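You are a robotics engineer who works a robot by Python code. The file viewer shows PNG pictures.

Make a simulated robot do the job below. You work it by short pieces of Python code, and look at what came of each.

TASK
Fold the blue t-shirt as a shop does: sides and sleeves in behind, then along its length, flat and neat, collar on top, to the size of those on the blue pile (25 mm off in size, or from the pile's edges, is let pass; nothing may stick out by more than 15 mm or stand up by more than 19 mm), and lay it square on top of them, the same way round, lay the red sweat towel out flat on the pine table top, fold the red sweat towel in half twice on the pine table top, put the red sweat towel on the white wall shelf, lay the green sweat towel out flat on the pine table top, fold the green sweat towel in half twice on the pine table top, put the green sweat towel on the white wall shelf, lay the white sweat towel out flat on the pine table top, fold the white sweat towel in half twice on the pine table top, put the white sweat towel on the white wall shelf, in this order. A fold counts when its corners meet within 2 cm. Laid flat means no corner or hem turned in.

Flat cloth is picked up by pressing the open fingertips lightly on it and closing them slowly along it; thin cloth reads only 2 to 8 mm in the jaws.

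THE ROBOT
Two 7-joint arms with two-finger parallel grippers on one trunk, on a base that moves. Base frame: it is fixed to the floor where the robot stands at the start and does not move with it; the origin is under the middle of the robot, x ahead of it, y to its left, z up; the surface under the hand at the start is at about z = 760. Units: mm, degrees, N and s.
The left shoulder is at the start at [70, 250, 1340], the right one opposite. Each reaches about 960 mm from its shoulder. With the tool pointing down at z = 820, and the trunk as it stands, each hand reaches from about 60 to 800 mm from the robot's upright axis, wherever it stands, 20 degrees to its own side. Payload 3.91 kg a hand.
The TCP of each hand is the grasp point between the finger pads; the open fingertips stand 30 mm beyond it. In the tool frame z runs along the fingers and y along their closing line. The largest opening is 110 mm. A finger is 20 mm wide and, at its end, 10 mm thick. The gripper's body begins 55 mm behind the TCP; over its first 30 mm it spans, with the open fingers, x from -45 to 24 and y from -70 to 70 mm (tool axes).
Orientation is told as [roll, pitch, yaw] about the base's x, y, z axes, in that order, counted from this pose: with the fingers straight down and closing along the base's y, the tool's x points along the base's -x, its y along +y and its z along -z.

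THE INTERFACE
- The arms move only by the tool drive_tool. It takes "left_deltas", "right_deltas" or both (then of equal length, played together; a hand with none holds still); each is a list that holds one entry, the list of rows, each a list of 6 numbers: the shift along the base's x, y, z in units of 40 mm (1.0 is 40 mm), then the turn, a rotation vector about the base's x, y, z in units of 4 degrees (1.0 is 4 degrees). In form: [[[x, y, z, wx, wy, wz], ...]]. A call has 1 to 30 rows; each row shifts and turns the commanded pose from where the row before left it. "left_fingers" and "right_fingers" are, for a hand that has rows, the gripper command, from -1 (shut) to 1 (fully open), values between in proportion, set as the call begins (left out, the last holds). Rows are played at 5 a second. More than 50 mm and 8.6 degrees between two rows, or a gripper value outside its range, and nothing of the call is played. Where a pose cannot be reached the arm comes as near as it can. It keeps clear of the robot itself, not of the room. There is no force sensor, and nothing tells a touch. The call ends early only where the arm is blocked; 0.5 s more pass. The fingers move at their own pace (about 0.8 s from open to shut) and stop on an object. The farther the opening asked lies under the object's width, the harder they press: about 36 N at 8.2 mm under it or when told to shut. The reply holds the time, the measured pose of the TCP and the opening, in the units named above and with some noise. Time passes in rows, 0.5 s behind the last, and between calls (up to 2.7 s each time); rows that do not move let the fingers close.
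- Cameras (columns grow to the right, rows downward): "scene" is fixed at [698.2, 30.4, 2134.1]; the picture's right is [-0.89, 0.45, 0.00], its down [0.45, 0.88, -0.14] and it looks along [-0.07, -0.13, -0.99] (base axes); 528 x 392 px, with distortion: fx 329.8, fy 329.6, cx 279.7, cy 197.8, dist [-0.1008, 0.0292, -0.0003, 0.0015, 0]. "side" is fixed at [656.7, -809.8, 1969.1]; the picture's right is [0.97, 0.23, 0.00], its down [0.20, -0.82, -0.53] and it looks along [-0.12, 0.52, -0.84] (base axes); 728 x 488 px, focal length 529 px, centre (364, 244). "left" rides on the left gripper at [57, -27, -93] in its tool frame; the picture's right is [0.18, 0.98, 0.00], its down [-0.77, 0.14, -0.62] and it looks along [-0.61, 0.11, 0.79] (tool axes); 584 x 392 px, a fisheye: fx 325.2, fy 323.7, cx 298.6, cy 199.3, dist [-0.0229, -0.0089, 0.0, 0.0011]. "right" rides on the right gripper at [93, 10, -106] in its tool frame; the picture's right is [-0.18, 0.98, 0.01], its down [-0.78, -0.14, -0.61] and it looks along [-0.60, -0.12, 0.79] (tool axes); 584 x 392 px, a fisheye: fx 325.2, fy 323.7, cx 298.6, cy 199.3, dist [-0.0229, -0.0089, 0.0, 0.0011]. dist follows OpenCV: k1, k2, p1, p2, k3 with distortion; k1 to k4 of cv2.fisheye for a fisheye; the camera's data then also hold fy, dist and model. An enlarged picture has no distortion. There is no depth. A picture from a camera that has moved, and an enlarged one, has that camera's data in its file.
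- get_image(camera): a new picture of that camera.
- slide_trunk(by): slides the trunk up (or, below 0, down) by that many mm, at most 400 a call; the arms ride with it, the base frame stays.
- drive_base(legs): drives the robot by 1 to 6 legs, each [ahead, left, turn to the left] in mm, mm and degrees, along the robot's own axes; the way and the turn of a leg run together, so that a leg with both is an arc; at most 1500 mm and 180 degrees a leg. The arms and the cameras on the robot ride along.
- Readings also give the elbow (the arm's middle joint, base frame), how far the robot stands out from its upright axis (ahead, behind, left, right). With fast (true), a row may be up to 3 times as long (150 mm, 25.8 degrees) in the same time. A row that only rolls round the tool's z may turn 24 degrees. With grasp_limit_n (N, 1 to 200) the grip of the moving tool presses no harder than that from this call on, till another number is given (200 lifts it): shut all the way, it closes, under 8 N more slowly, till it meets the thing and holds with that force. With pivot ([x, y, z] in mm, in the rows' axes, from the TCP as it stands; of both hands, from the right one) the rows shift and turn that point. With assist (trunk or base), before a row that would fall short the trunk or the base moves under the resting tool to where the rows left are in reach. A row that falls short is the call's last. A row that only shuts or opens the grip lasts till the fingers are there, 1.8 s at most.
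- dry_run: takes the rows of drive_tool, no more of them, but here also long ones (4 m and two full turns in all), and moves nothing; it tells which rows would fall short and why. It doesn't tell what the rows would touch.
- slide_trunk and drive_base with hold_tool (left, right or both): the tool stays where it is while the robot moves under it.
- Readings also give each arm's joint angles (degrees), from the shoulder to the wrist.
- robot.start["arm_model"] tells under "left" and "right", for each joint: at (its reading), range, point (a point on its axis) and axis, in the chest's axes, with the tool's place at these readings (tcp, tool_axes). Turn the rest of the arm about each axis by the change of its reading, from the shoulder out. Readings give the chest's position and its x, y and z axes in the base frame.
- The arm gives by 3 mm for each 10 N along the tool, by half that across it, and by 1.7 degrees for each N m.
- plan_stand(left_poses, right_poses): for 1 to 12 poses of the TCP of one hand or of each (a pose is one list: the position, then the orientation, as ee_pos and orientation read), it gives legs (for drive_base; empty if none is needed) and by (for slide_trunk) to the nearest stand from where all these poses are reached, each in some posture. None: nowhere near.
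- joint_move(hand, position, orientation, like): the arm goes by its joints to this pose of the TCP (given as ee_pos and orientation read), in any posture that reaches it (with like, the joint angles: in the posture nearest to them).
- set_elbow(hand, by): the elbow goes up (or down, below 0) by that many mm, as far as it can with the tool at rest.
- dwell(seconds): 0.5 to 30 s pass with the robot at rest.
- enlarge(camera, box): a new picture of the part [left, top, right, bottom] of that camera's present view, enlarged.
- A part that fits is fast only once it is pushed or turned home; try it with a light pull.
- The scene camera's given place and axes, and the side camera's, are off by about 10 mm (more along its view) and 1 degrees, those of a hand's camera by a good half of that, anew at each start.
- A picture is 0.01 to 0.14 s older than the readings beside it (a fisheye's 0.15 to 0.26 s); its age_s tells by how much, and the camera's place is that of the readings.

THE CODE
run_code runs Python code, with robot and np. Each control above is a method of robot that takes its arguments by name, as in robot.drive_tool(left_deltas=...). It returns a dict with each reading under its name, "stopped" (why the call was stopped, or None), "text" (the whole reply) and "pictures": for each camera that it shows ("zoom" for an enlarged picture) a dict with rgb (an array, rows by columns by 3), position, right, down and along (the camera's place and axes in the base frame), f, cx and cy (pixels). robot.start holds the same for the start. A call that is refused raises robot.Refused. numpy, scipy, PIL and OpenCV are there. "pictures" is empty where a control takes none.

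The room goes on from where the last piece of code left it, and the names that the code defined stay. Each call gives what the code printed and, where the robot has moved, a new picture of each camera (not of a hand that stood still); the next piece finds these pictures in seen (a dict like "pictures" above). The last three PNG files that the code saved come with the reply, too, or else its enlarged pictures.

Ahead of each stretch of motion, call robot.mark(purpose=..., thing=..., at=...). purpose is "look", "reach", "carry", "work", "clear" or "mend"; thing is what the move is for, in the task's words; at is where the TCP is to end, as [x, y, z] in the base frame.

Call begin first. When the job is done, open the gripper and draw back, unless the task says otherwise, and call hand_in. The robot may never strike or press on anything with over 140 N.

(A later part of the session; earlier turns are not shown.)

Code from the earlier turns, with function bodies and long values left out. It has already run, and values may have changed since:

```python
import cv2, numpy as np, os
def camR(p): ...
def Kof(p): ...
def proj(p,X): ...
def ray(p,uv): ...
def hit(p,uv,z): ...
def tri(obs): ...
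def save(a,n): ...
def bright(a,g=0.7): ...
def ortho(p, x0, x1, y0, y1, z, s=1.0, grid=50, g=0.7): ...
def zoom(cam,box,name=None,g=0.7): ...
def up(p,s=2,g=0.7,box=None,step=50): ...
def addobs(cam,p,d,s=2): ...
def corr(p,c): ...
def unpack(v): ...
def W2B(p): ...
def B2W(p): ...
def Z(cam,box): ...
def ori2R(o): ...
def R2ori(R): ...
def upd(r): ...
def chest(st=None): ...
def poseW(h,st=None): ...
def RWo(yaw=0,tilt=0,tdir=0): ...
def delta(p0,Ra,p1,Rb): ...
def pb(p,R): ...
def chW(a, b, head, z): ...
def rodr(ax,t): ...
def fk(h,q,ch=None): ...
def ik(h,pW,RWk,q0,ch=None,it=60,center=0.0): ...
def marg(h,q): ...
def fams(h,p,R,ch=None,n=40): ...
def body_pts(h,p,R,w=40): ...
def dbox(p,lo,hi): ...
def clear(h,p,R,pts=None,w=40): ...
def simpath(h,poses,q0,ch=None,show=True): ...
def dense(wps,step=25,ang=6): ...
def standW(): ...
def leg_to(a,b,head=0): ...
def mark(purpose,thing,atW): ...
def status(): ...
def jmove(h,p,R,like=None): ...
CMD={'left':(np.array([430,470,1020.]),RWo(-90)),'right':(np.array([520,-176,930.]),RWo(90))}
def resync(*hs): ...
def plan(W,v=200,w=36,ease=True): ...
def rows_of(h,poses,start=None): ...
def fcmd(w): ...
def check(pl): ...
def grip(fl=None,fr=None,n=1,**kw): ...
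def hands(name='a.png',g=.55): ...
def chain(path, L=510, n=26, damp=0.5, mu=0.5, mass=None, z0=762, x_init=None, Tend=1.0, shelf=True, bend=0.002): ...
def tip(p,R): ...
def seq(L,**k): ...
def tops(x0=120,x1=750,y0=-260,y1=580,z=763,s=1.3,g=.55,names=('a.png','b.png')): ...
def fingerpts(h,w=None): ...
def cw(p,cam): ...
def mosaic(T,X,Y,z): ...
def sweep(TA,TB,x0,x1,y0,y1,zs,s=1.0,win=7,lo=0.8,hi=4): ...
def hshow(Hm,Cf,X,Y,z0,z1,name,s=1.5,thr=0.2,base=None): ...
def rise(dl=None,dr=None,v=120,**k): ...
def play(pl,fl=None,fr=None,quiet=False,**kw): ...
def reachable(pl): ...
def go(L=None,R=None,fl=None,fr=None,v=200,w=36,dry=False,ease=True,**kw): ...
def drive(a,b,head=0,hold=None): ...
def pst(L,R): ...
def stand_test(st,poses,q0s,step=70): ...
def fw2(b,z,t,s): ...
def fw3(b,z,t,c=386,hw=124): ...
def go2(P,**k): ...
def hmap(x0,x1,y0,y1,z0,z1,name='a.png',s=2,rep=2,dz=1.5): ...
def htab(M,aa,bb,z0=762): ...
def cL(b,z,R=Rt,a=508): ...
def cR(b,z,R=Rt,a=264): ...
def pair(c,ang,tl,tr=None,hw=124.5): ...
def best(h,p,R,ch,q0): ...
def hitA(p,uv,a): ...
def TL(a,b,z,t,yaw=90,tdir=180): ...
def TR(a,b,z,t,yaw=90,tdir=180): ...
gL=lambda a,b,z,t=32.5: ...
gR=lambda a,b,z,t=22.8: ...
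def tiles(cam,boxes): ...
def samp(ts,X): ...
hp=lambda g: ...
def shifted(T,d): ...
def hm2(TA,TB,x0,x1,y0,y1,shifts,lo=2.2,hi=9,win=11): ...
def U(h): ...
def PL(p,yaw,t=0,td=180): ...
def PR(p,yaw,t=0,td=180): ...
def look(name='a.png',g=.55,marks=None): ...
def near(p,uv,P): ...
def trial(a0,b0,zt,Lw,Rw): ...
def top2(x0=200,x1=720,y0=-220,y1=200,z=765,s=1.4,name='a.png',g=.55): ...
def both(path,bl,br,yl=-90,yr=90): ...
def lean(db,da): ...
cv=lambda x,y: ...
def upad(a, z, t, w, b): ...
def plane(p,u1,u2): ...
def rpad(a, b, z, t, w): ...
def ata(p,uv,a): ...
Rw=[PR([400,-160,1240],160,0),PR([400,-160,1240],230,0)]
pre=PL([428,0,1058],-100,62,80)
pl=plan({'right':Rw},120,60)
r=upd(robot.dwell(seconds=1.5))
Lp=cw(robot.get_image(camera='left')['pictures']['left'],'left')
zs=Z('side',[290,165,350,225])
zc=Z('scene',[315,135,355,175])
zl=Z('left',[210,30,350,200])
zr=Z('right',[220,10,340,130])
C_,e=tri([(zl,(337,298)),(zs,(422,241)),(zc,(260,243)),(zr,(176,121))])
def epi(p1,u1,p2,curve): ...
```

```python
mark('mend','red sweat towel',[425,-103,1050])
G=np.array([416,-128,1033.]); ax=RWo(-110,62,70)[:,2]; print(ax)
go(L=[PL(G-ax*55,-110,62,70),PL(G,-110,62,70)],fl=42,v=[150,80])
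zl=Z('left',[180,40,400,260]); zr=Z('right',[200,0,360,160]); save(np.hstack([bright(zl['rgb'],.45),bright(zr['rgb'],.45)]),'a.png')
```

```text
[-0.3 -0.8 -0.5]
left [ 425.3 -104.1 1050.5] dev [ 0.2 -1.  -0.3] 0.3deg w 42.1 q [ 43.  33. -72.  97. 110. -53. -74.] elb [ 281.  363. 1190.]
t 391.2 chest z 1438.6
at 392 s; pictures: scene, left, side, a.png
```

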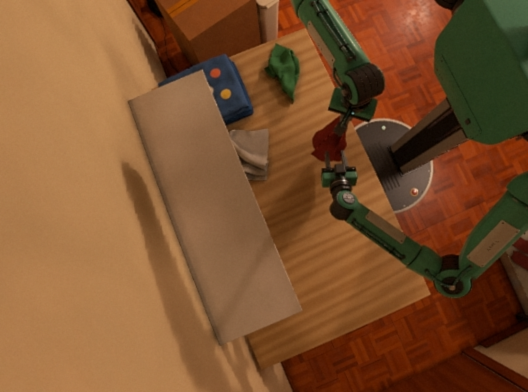

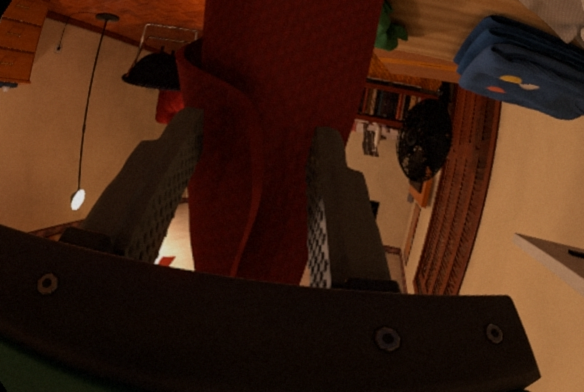

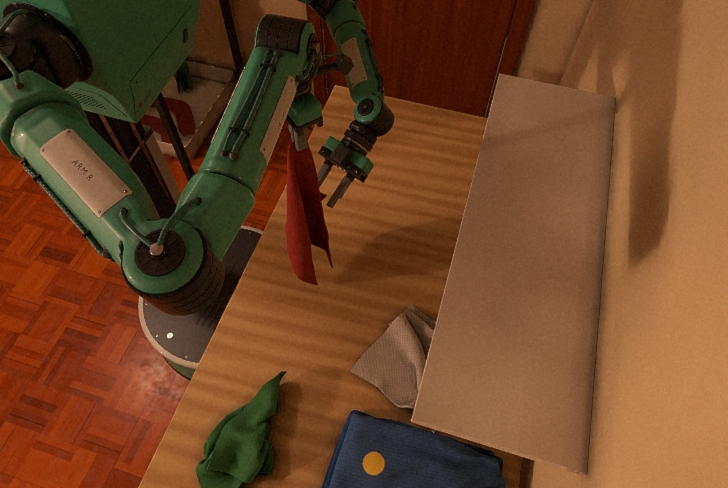

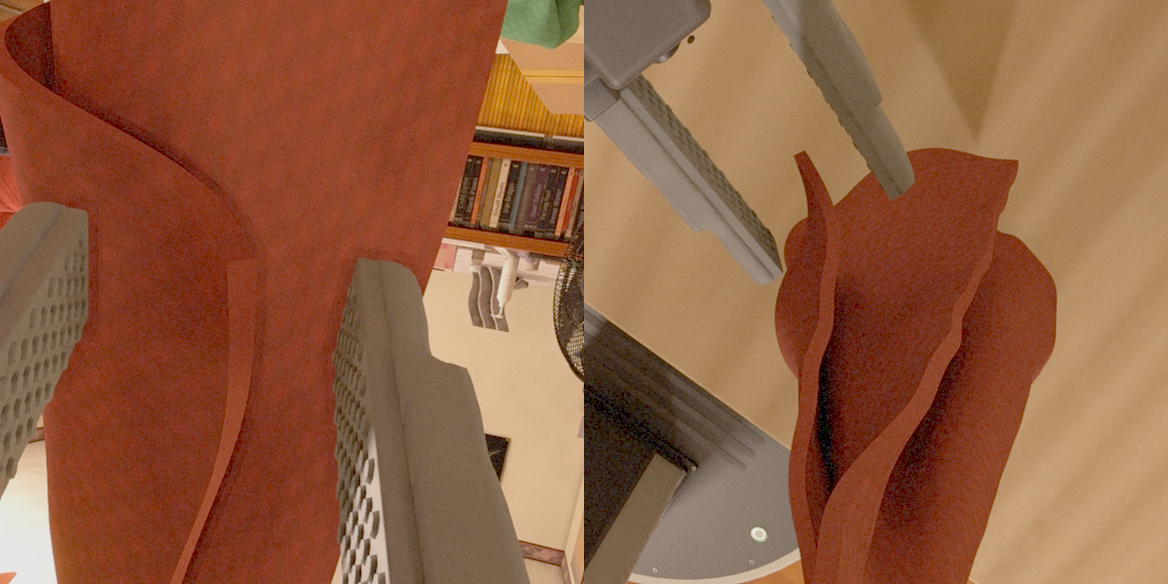

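```python
grip(0,None,n=3,grasp_limit_n=30)
mark('mend','red sweat towel',[400,26,1225])
go(L=[PL([410,-35,1085],-100,38,80),PL([400,26,1190],-90,0)],R=[PR([400,-178,1222],160,0),PR([400,-204,1190],90,0)],v=150,w=42)
r=upd(robot.dwell(seconds=0.6))
zl,zr=look('a.png')
zs=Z('side',[230,90,410,300]); save(bright(zs['rgb'],.5),'b.png')
```

```text
left [ 425.7 -103.9 1050.5] dev [ 0.6 -0.8 -0.3] 0.4deg w 2.5 q [ 43.  33. -72.  97. 109. -53. -74.] elb [ 281.  363. 1190.]
t 393.7 chest z 1438.6
left [ 399.9   25.1 1223.7] dev [-0.1 -0.9  0. ] 0.5deg w 2.5 q [ 80.  38. -83. 127.  84. -96.  -2.] elb [ 363.  392. 1382.]
right [ 399.6 -204.4 1219.6] dev [-0.4 -0.4  0.6] 0.7deg w 2.6 q [ 76.  38. -79. 127.  82. -98.  -3.] elb [ 357. -571. 1361.]
t 398.2 chest z 1438.0
at 400 s; pictures: scene, right, left, side, a.png, b.png
```

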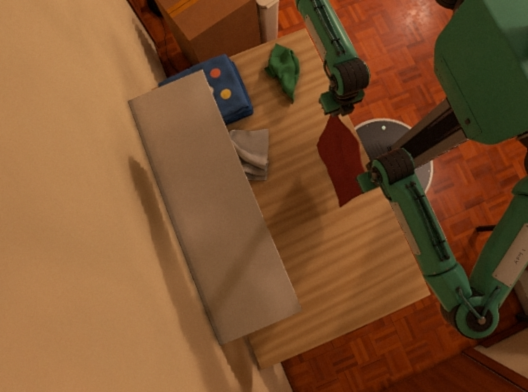

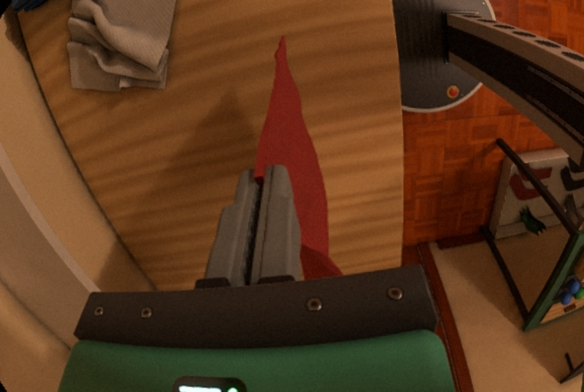

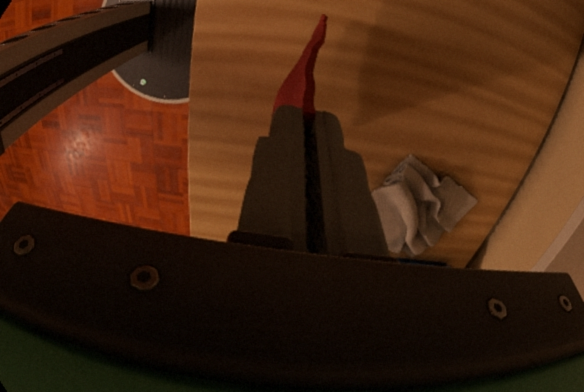

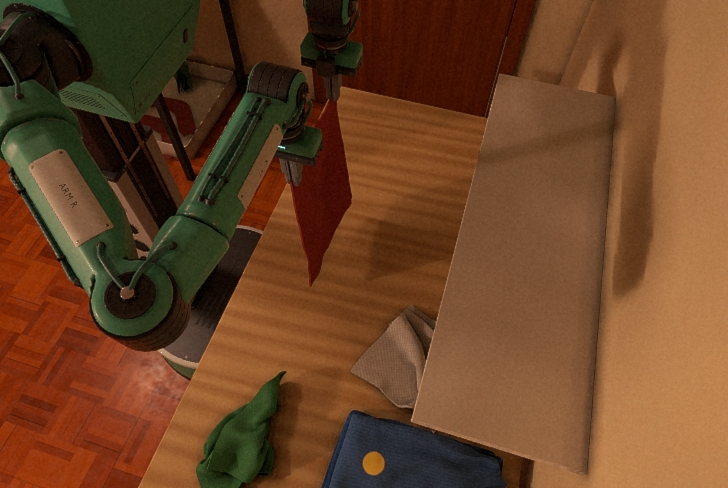

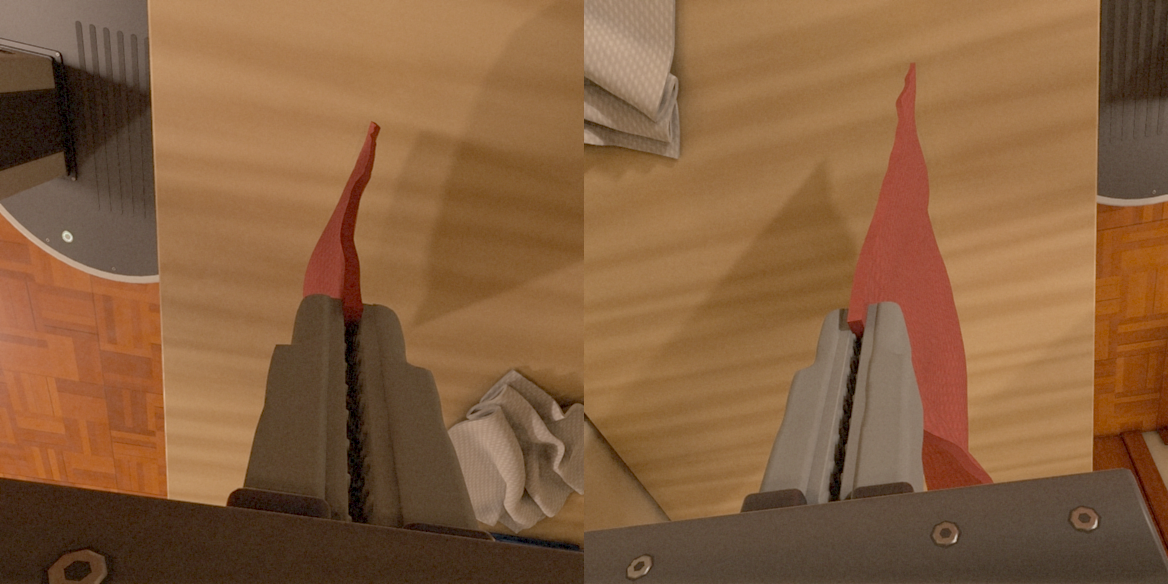

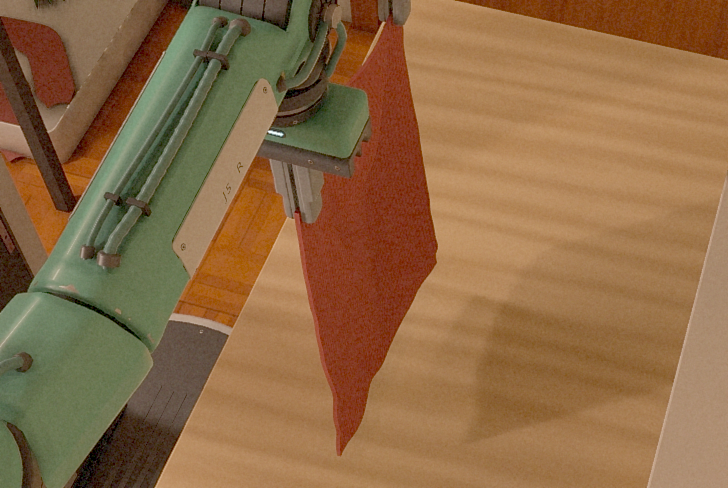

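```python
mark('mend','red sweat towel',[217,141,1220])
go(L=[PL([400,33,1186],-90,0)],R=[PR([400,-211,1186],90,0)],v=40)
drive(-215,20,0)
bl,br=CMD['left'][0][1],CMD['right'][0][1]; print(bl,br,bl-br)
mid=(bl+br)/2; bl,br=mid+122,mid-122
Lw,Rw=both([(180,1165,-6),(176,1105,-8),(235,1040,-5),(335,915,0)],bl,br)
pl=go(L=Lw,R=Rw,dry=True,v=150)
zs=Z('side',[130,90,400,330]); save(bright(zs['rgb'],.5),'b.png')
```

```text
left [ 400.5   31.5 1219.3] dev [ 0.5 -1.5 -0.4] 0.5deg w 2.5 q [ 79.  40. -83. 127.  84. -95.  -3.] elb [ 358.  398. 1380.]
right [ 399.9 -211.3 1216.2] dev [-0.1 -0.3  1.2] 0.4deg w 2.6 q [ 75.  39. -79. 127.  81. -98.  -4.] elb [ 353. -577. 1360.]
t 401.6 chest z 1438.0
left [ 215.8  143.2 1219.5] ori [ -0.4   0.1 -89.7] w 2.5 q [ 79.1  39.7 -82.8 127.3  83.6 -95.3  -3.2] elb [ 170.8  509.4 1380. ]
right [ 216.7  -99.5 1215.5] ori [-0.2 -0.2 90.8] w 2.6 q [ 75.3  38.8 -79.5 127.3  81.2 -97.6  -3.7] elb [ 173.2 -465.6 1360. ]
stand [-215.4   17.9    0.4] chest z 1438.0 t 404.0 stopped None
143.24009290504245 -99.5282700191614 242.76836292420384
left err 0 margin 16 clear shelf/wall/table [320.4 587.  208.7] q end [ 61.4  29.4 -95.   88.9  64.2 -71.5 -25.3] elbow [ 169.9  450.8 1264.2]
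right err 0 margin 16 clear shelf/wall/table [321.1 587.  204. ] q end [ 60.7  29.3 -94.6  88.5  63.8 -71.1 -25.2] elbow [ 170.9 -406.7 1262.1]
rows 13 dry: every row is in reach
at 405 s; pictures: scene, right, left, side, b.png
```

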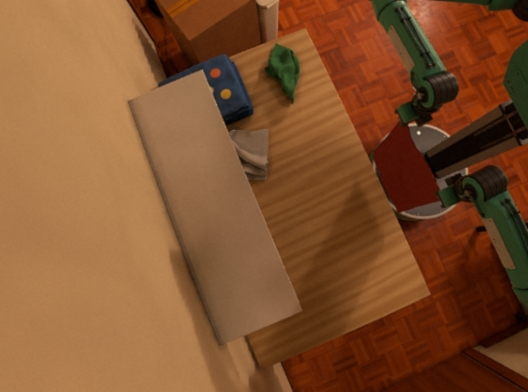

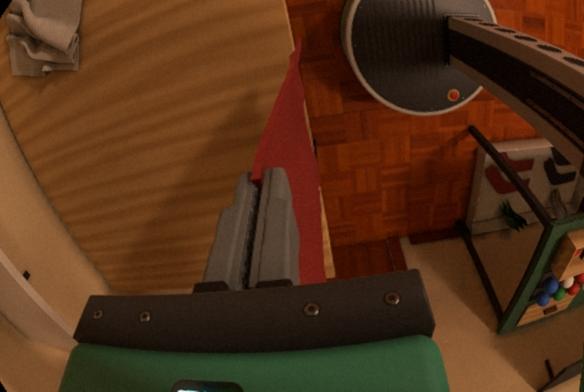

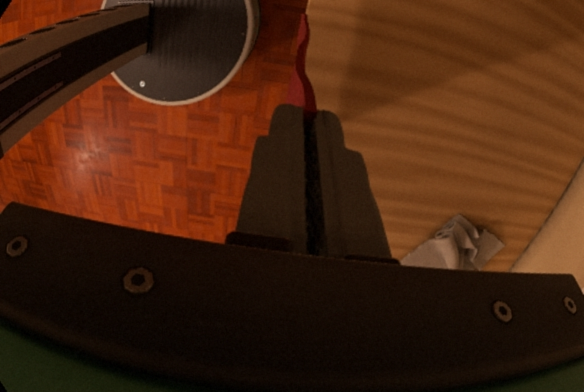

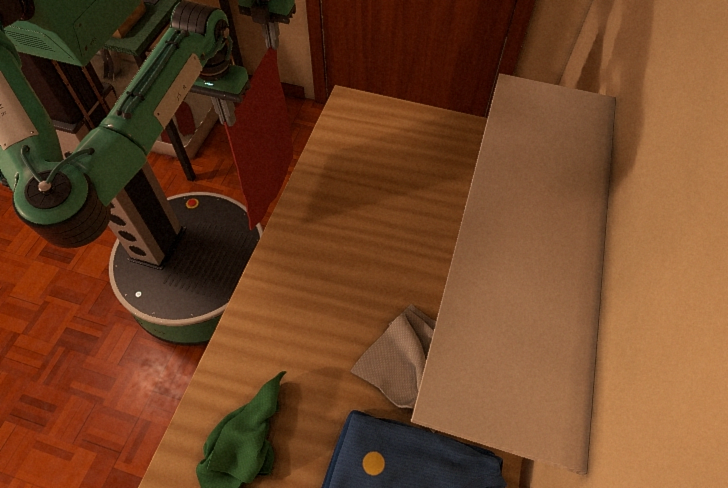

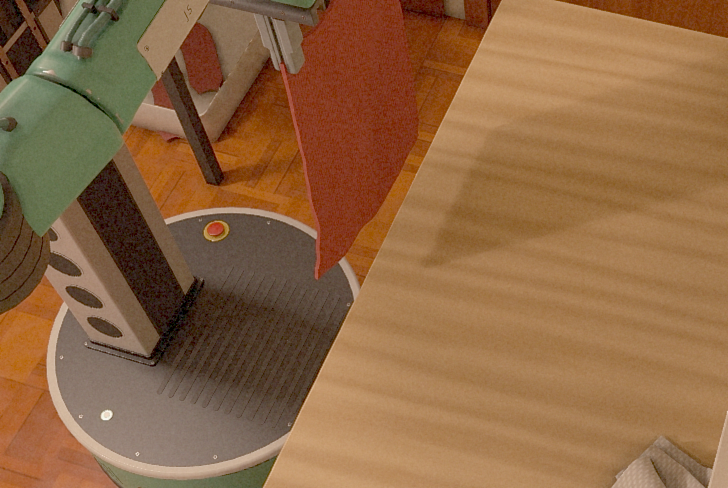

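```python
mark('work','red sweat towel',[520,bl,945])
play(pl)
drive(-30,18,0.4)
r=upd(robot.dwell(seconds=0.5))
a_,b_=top2(150,650,-200,250,z=762,s=1.4,name='a.png')
```

```text
left [334.9 144.5 948.9] dev [-0.1  0.6  0.2] 0.2deg w 2.5 q [ 60.  30. -94.  90.  63. -72. -25.] elb [ 164.  454. 1262.]
right [ 335.  -100.8  944. ] dev [-0.  -0.7  0. ] 0.3deg w 2.6 q [ 58.  30. -90.  90.  61. -74. -26.] elb [ 160. -412. 1248.]
t 408.5 chest z 1437.4
left [519.3 145.5 948.3] ori [ -0.1  -0.1 -89.7] w 2.5 q [ 60.4  30.2 -93.6  90.1  63.2 -72.3 -25.1] elb [ 346.7  453.9 1260.9]
right [520.3 -99.  943.5] ori [ 0.1 -0.3 90.4] w 2.6 q [ 57.9  29.7 -90.5  89.4  61.4 -73.7 -26. ] elb [ 345.8 -410.1 1247.9]
stand [-32.8  15.5   0.6] chest z 1437.5 t 410.9 stopped None
at 412 s; pictures: scene, right, left, side, a.png
```

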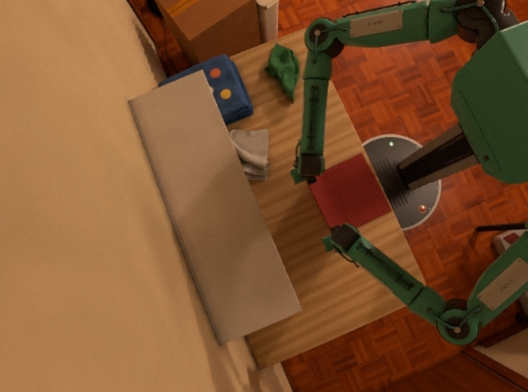

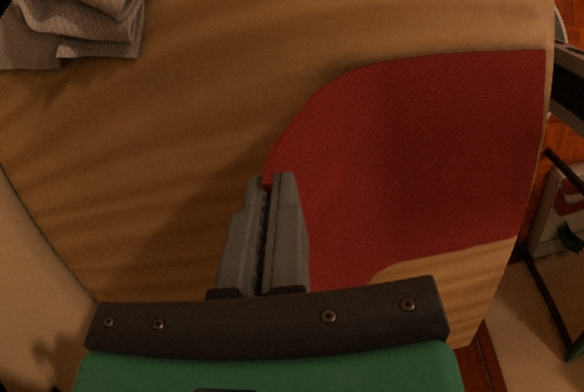

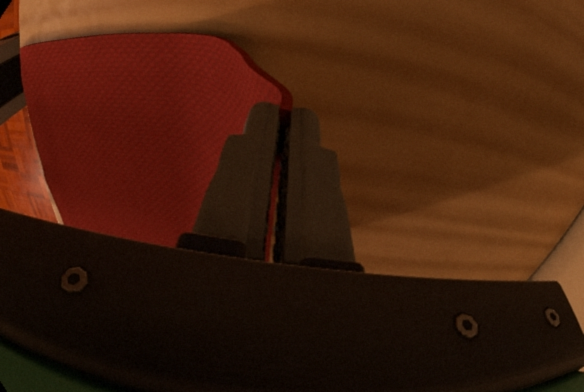

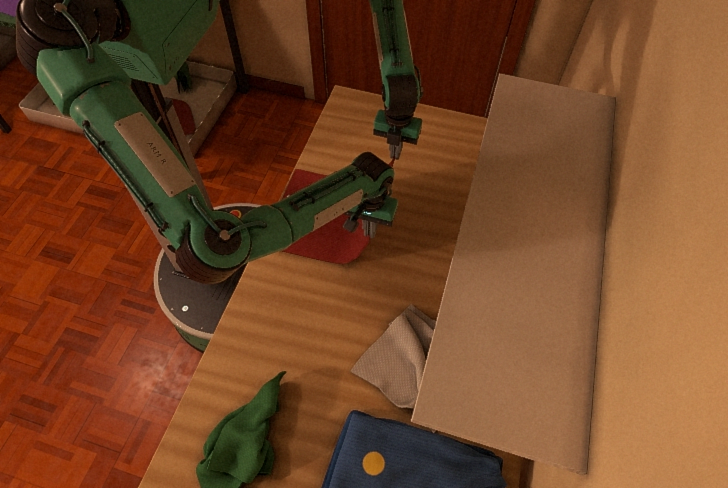

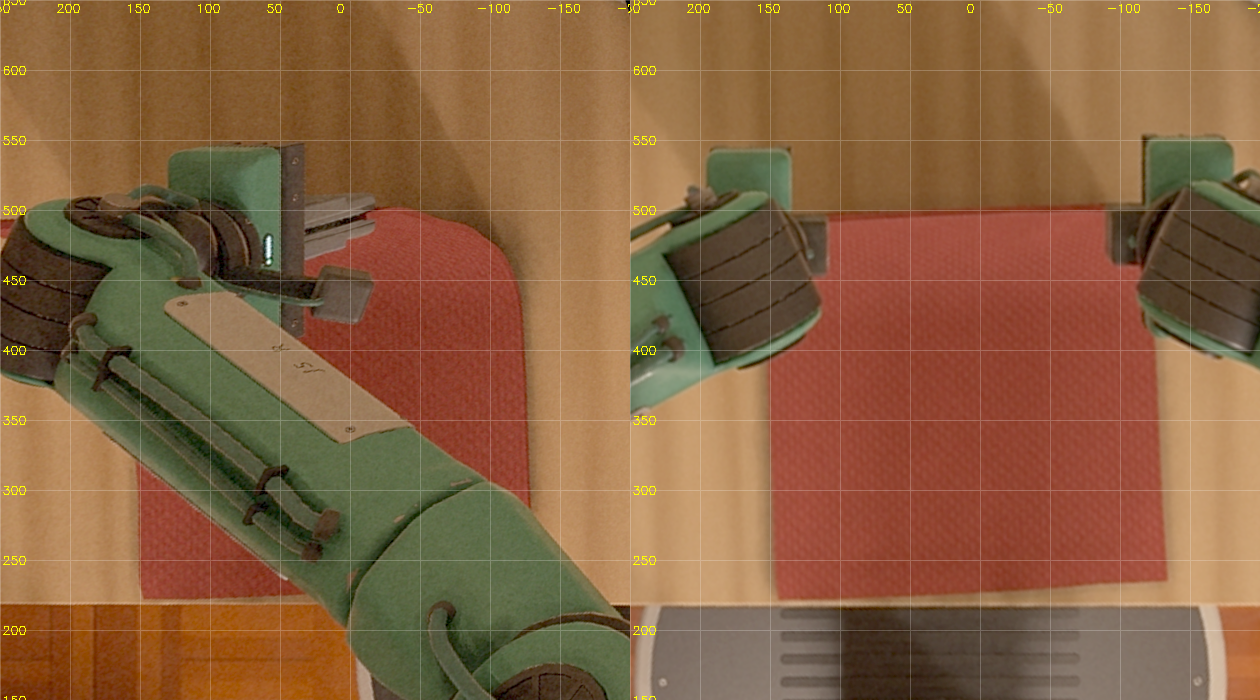

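```python
bl,br=145.5,-99
mark('work','red sweat towel',[300,bl+8,840])
go(L=[PL([544,bl+3,915],-90,0)],R=[PR([532,br+3,915],90,0)],v=80)
path=[(470,945,7),(385,882,14),(315,815,20)]
Lw=[PL([a+4,bl+db,z],-90,t) for (a,z,t),db in zip(path,(4,6,8))]; Rw=[PR([a-4,br+db,z],90,t) for (a,z,t),db in zip(path,(4,6,8))]
go(L=Lw,R=Rw,v=150)
r=upd(robot.dwell(seconds=0.5))
a_,b_=top2(150,550,-200,250,z=762,s=1.5,name='a.png')
zl,zr=look('b.png')
```

```text
left [543.8 147.4 948.2] dev [-0.2 -1.1 -0.5] 0.3deg w 2.5 q [ 61.  29. -93.  85.  65. -72. -29.] elb [ 353.  444. 1262.]
right [531.9 -96.2 943.6] dev [-0.1 -0.2 -0.4] 0.3deg w 2.6 q [ 58.  28. -90.  87.  62. -74. -27.] elb [ 350. -403. 1248.]
t 413.1 chest z 1437.5
left [307.8 152.6 846.8] dev [-0.9 -0.9 -0.1] 0.1deg w 2.5 q [  40.   36. -107.  111.   10.  -71.   10.] elb [ 247.  491. 1177.]
right [299.8 -91.1 842.8] dev [-1.  -0.1  0.6] 0.3deg w 2.6 q [  36.   34. -104.  110.    8.  -74.   10.] elb [ 244. -436. 1158.]
t 416.0 chest z 1437.2
at 417 s; pictures: scene, right, left, side, a.png, b.png
```

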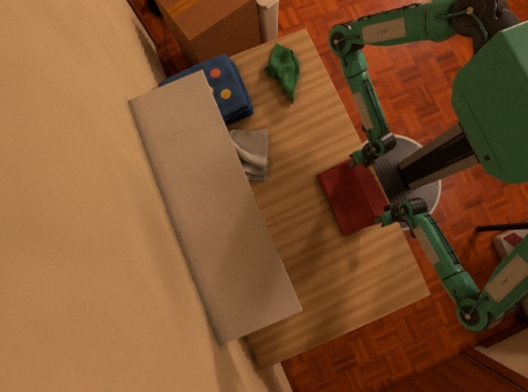

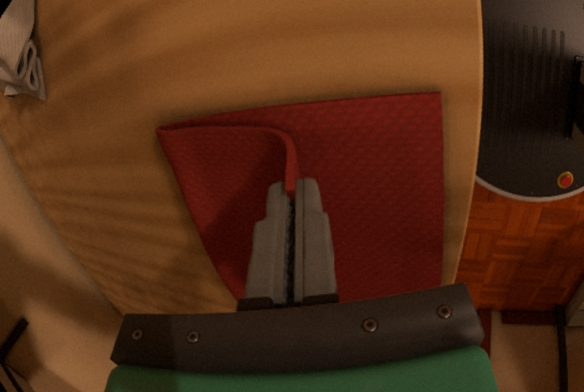

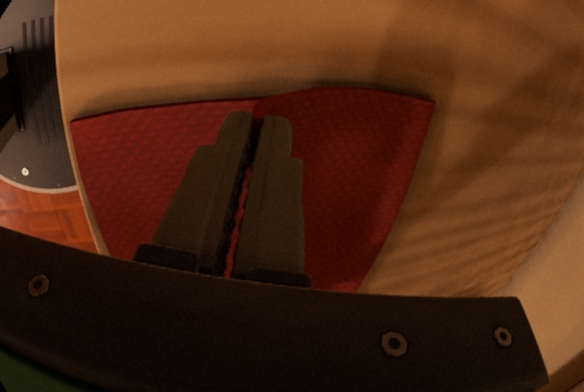

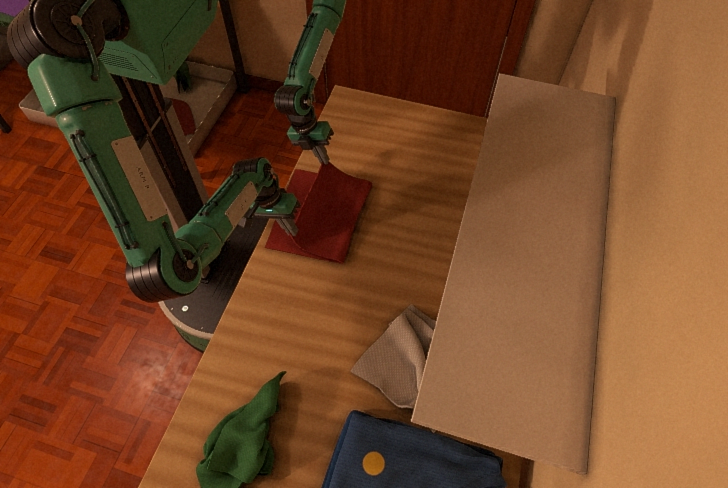

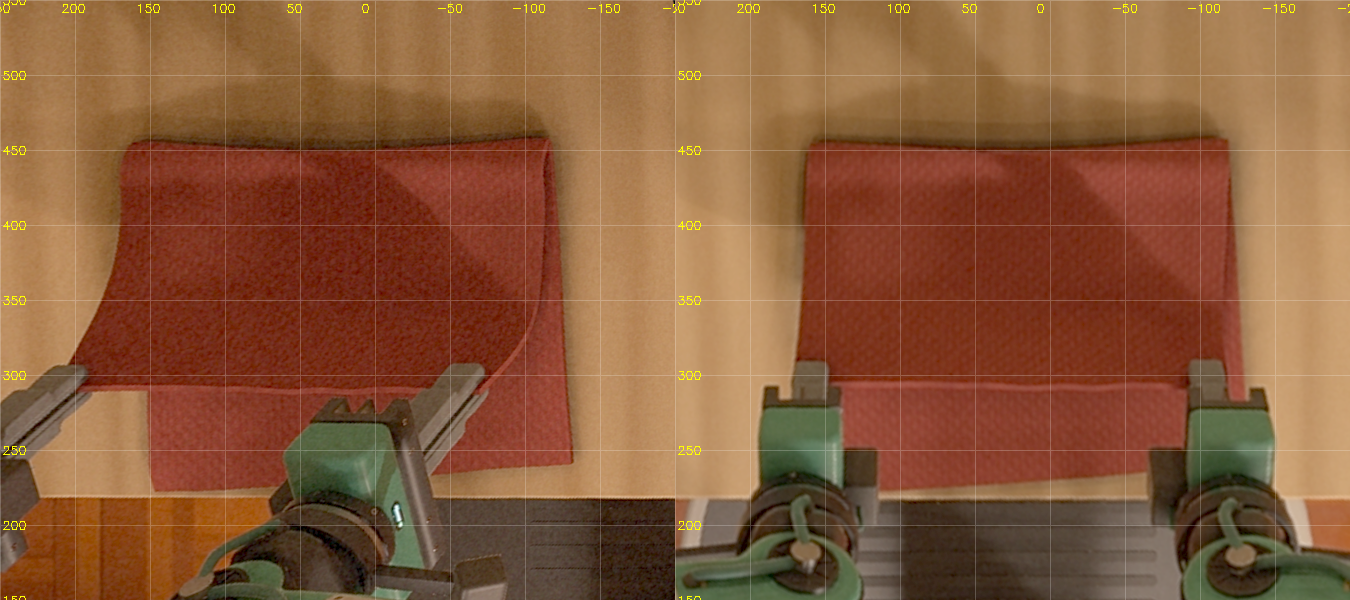

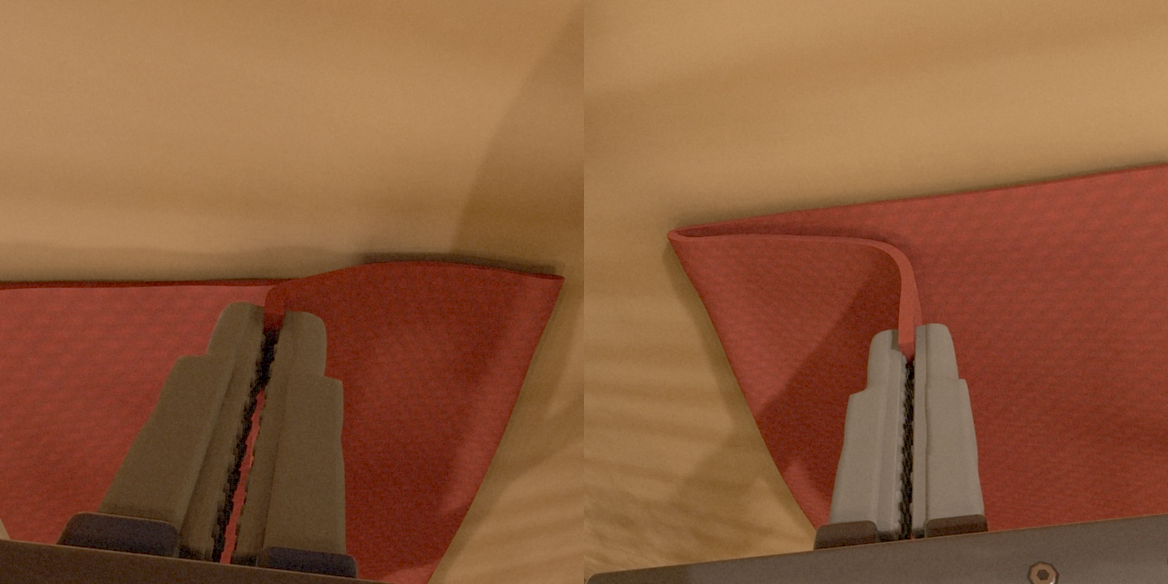

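```python
zl=Z('left',[200,70,310,180]); zr=Z('right',[245,140,335,230]); save(np.hstack([bright(zl['rgb'],.45),bright(zr['rgb'],.45)]),'a.png')
zl2=Z('left',[40,90,110,160]); zr2=Z('right',[405,60,475,130]); save(np.hstack([bright(zl2['rgb'],.45),bright(zr2['rgb'],.45)]),'b.png')
zs=Z('side',[262,140,362,260]); save(bright(zs['rgb'],.5),'c.png')
```

```text
at 417 s; pictures: a.png, b.png, c.png
```

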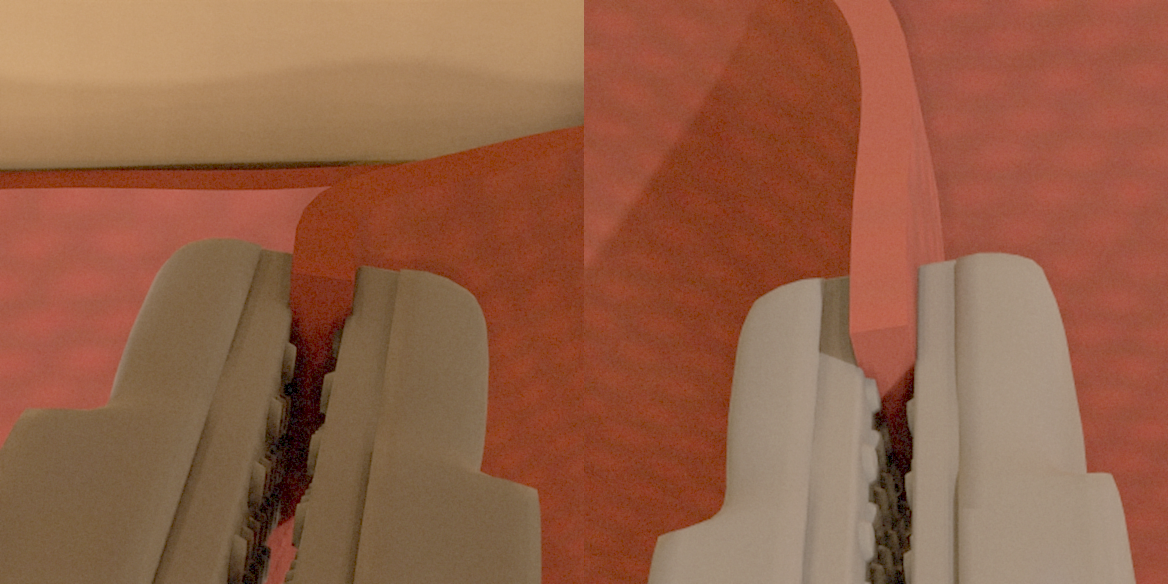

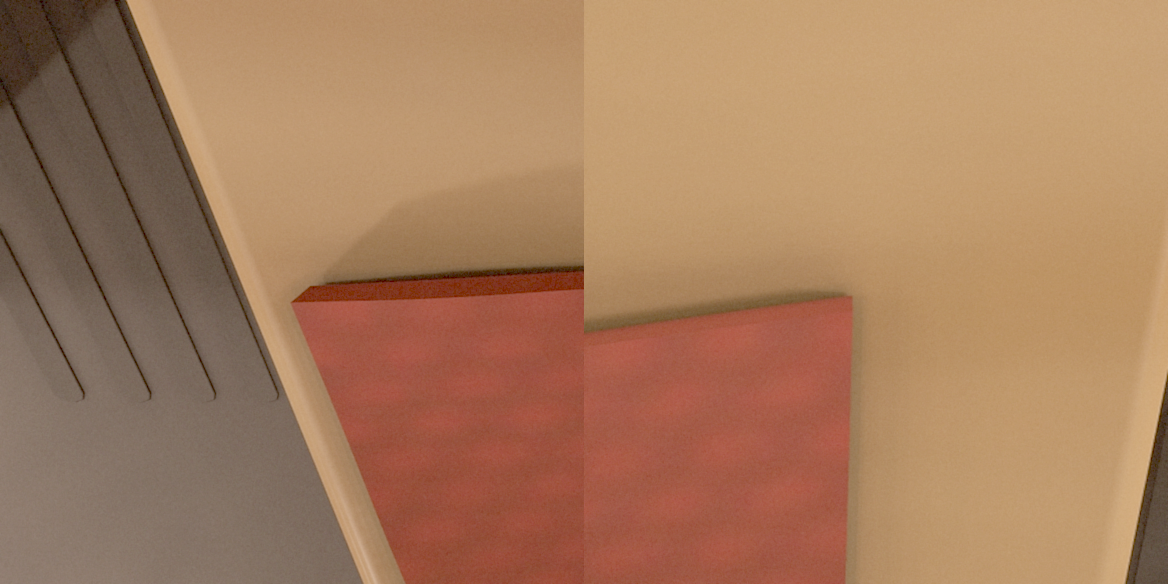

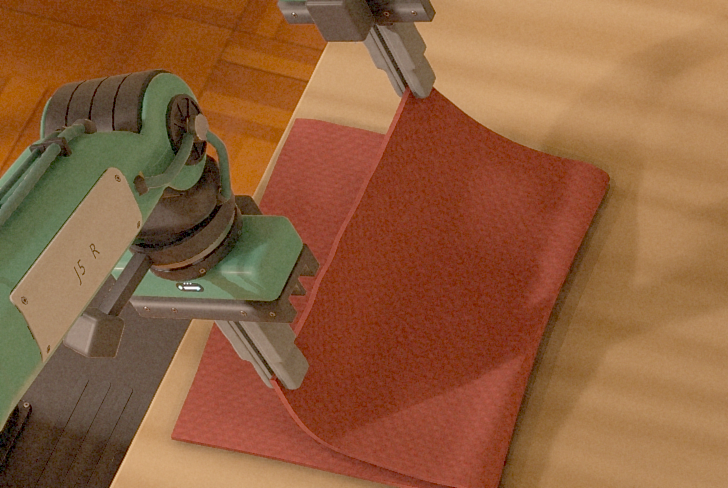

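```python
AL=hit(zl2,(293,301),766); AR=hit(zr2,(268,297),765); print(AL,hit(zl2,(293,301),764),AR,hit(zr2,(268,297),763))
print('fixed',hit(zs,(172,436),764.5),hit(zs,(296,119),764.5))
print(tri([(zl2,(293,301)),(zs,(296,119))]),tri([(zr2,(268,297)),(zs,(172,436))]))
for h,z_,uv in(('left',zl,(322,275)),('right',zr,(295,329))):
    p,R_=poseW(h); o=R_.T@(np.array(z_['position'])-p); d=R_.T@ray(z_,uv)[0]
    print(h,[o+d*(30-bite-o[2])/d[2] for bite in (6,10,14)])
for h,z_,uv in(('left',zl,(325,260)),('right',zr,(300,270))):
    p,R_=poseW(h); o=R_.T@(np.array(z_['position'])-p); d=R_.T@ray(z_,uv)[0]
    print(h,'tip',o+d*(30-o[2])/d[2])
```

```text
[231.2 141.5 766. ] [230.4 140.6 764. ] [ 238.6 -126.7  765. ] [ 238.6 -125.9  763. ]
fixed [ 242.8 -131.3  764.5] [224.  144.7 764.5]
(array([228.5, 141.7, 767.6]), [array([-38.7,   4.5]), array([3.9, 1.8])]) (array([ 237.6, -122.5,  750.3]), [array([  7.4, -14.1]), array([ 1.2, -1.5])])
left [array([13.5, -0.9, 24. ]), array([15.4, -0.7, 20. ]), array([17.2, -0.5, 16. ])]
right [array([ 5.6, -2.6, 24. ]), array([ 8.4, -1.9, 20. ]), array([11.3, -1.2, 16. ])]
left tip [12.  -1.2 30. ]
right tip [ 7.  -2.1 30. ]
at 417 s; pictures: none, as the robot has not moved
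```

```python
mark('work','red sweat towel',[233,136,806])
go(L=[PL([275,143,796],-90,22),PL([244.5,136.5,777],-90,24)],R=[PR([271,-101,796],90,22),PR([243,-107.5,777],90,24)],v=70)
zl=Z('left',[170,40,330,200]); zr=Z('right',[220,90,380,250]); save(np.hstack([bright(zl['rgb'],.45),bright(zr['rgb'],.45)]),'b.png')
a_,b_=top2(150,550,-200,250,z=764,s=1.5,name='a.png')
```

```text
left [230.6 135.6 808.4] dev [-1.7 -0.9  0.3] 0.2deg w 2.5 q [  30.   33. -111.  108.   -5.  -75.   19.] elb [ 208.  470. 1135.]
right [ 230.3 -108.   804. ] dev [-0.5 -0.5  0.6] 0.1deg w 2.6 q [  28.   34. -109.  107.   -7.  -74.   18.] elb [ 201. -440. 1135.]
t 418.7 chest z 1437.9
at 419 s; pictures: scene, right, left, side, b.png, a.png
```

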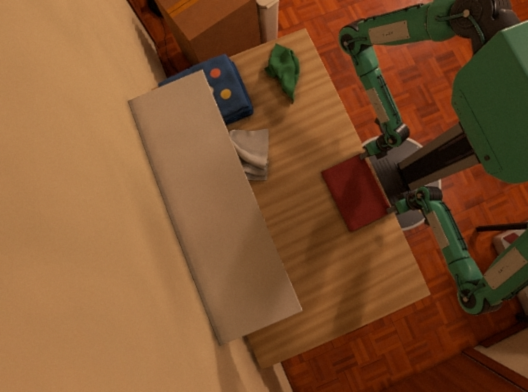

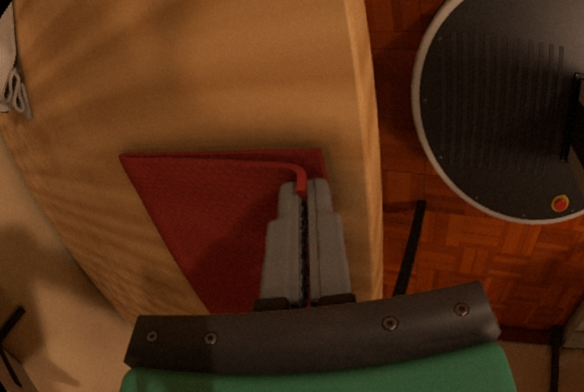

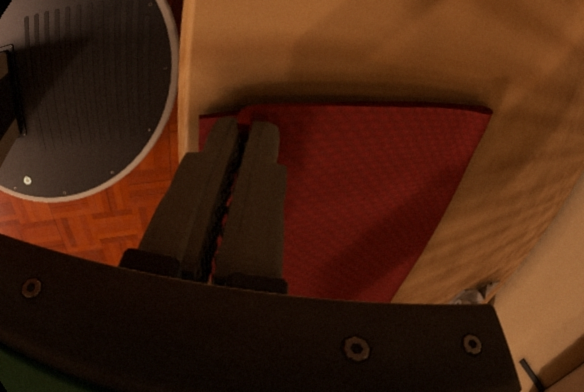

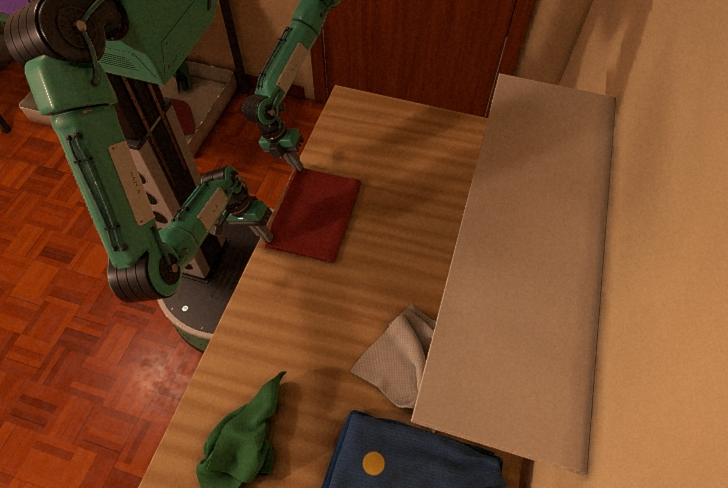

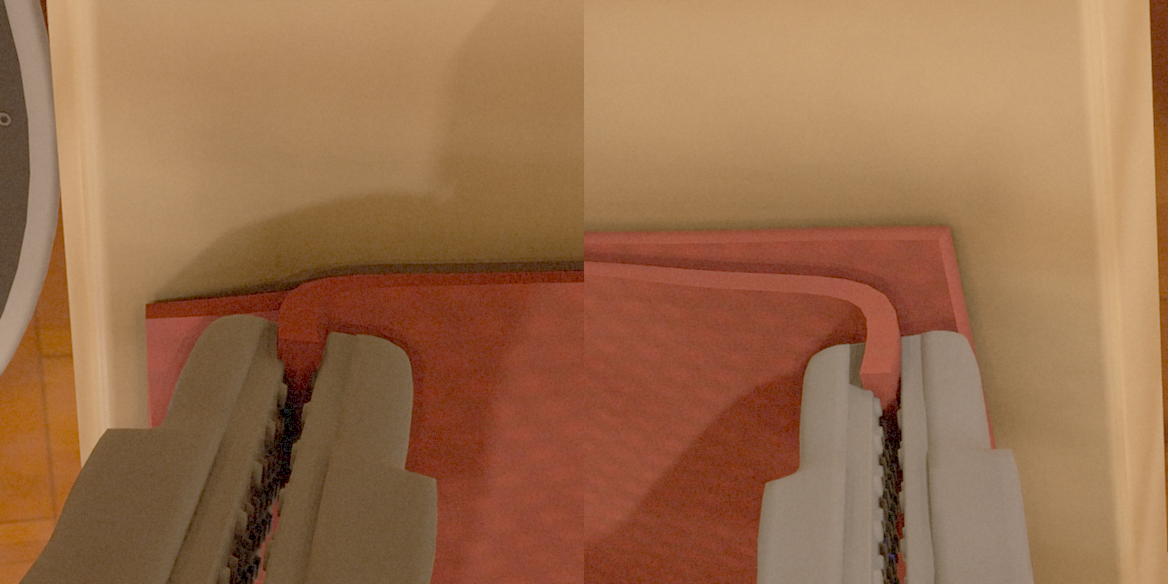

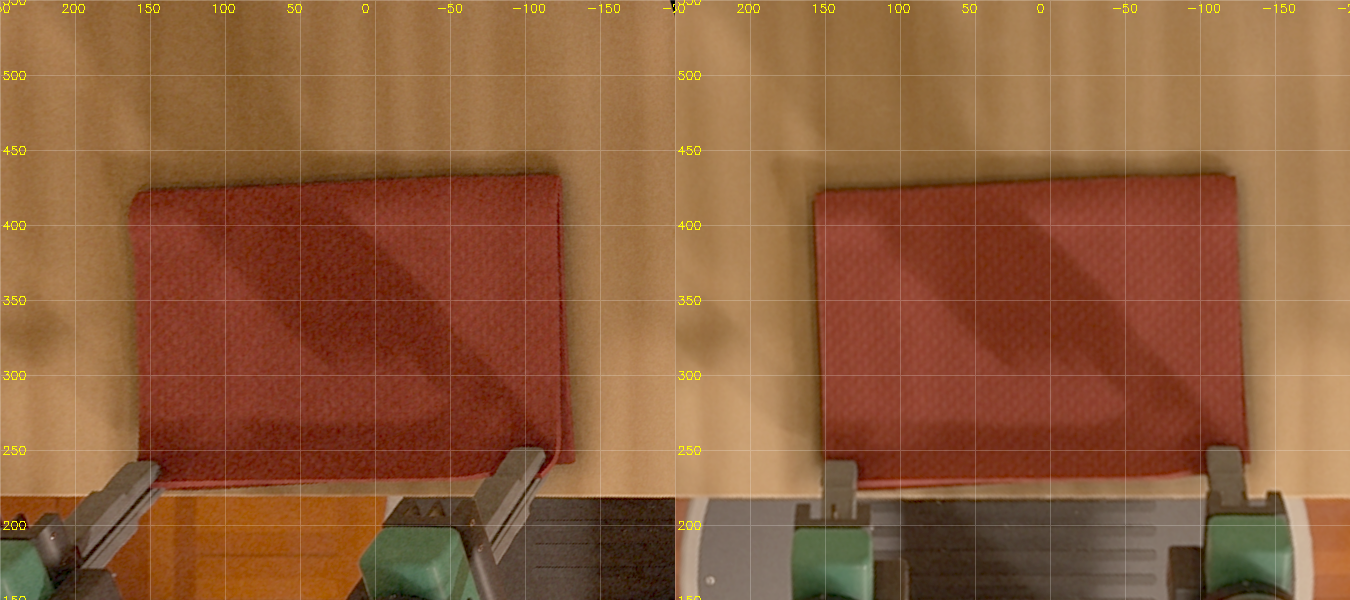

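```python
print('L: A corner',hit(zl,(147,318),766),'A edge',hit(zl,(270,306),766),'B edge',hit(zl,(400,283),771.5),hit(zl,(580,282),770.5))
print('R: A corner',hit(zr,(356,239),764),'A edge',hit(zr,(100,243),764),'B edge',hit(zr,(220,292),769.5),hit(zr,(100,283),768.5),hit(zr,(0,276),768.5))
print(hit(zl,(147,304),762),hit(zl,(400,273),767),hit(zr,(366,227),760),hit(zr,(220,277),765.5))
```

```text
L: A corner [227.2 142.  766. ] A edge [242.  143.4 766. ] B edge [256.6 148.9 771.5] [283.4 148.7 770.5]
R: A corner [ 239.3 -124.9  764. ] A edge [ 286.9 -120.9  764. ] B edge [ 261.7 -117.   769.5] [ 285.8 -115.9  768.5] [ 307.6 -115.5  768.5]
[227.9 141.9 762. ] [258.4 148.2 767. ] [ 239.3 -124.6  760. ] [ 263.8 -117.1  765.5]
at 419 s; pictures: none, as the robot has not moved
```

```python
go(L=[PL([242,140.5,776],-90,24)],R=[PR([243.5,-103.5,776],90,24)],v=30)
mark('clear','red sweat towel',[225,140,850])
grip(26,26,n=2)
go(L=[PL([234,141,796],-90,22),PL([236,141,822],-90,18)],R=[PR([235,-104,796],90,22),PR([237,-104,822],90,18)],v=90)
zl=Z('left',[170,20,330,180]); zr=Z('right',[220,70,380,230]); save(np.hstack([bright(zl['rgb'],.45),bright(zr['rgb'],.45)]),'b.png')
a_,b_=top2(150,550,-200,250,z=766,s=1.5,name='a.png')
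```

```text
left [229.4 139.5 807.7] dev [-0.4 -1.   0.6] 0.2deg w 2.5 q [  30.   33. -111.  108.   -6.  -74.   19.] elb [ 205.  472. 1136.]
right [ 230.9 -104.3  802.3] dev [-0.4 -0.8 -0.1] 0.1deg w 2.6 q [  28.   34. -109.  107.   -6.  -74.   18.] elb [ 201. -437. 1133.]
t 419.5 chest z 1437.9
left [229.1 139.8 807.2] dev [-0.7 -0.7  0.1] 0.3deg w 25.5 q [  30.   33. -111.  108.   -6.  -75.   19.] elb [ 205.  472. 1136.]
right [ 230.8 -104.   802.7] dev [-0.5 -0.5  0.3] 0.1deg w 25.6 q [  28.   34. -109.  107.   -6.  -74.   18.] elb [ 201. -437. 1133.]
t 420.3 chest z 1437.9
left [225.8 139.7 855. ] dev [-0.9 -1.3  0.8] 0.2deg w 25.5 q [  33.   36. -109.  116.    4.  -78.   14.] elb [ 216.  487. 1153.]
right [ 226.7 -104.8  850.1] dev [-1.  -0.8  0.6] 0.2deg w 25.6 q [  32.   36. -108.  116.    3.  -78.   14.] elb [ 215. -452. 1152.]
t 421.5 chest z 1437.5
at 422 s; pictures: scene, right, left, side, b.png, a.png
```

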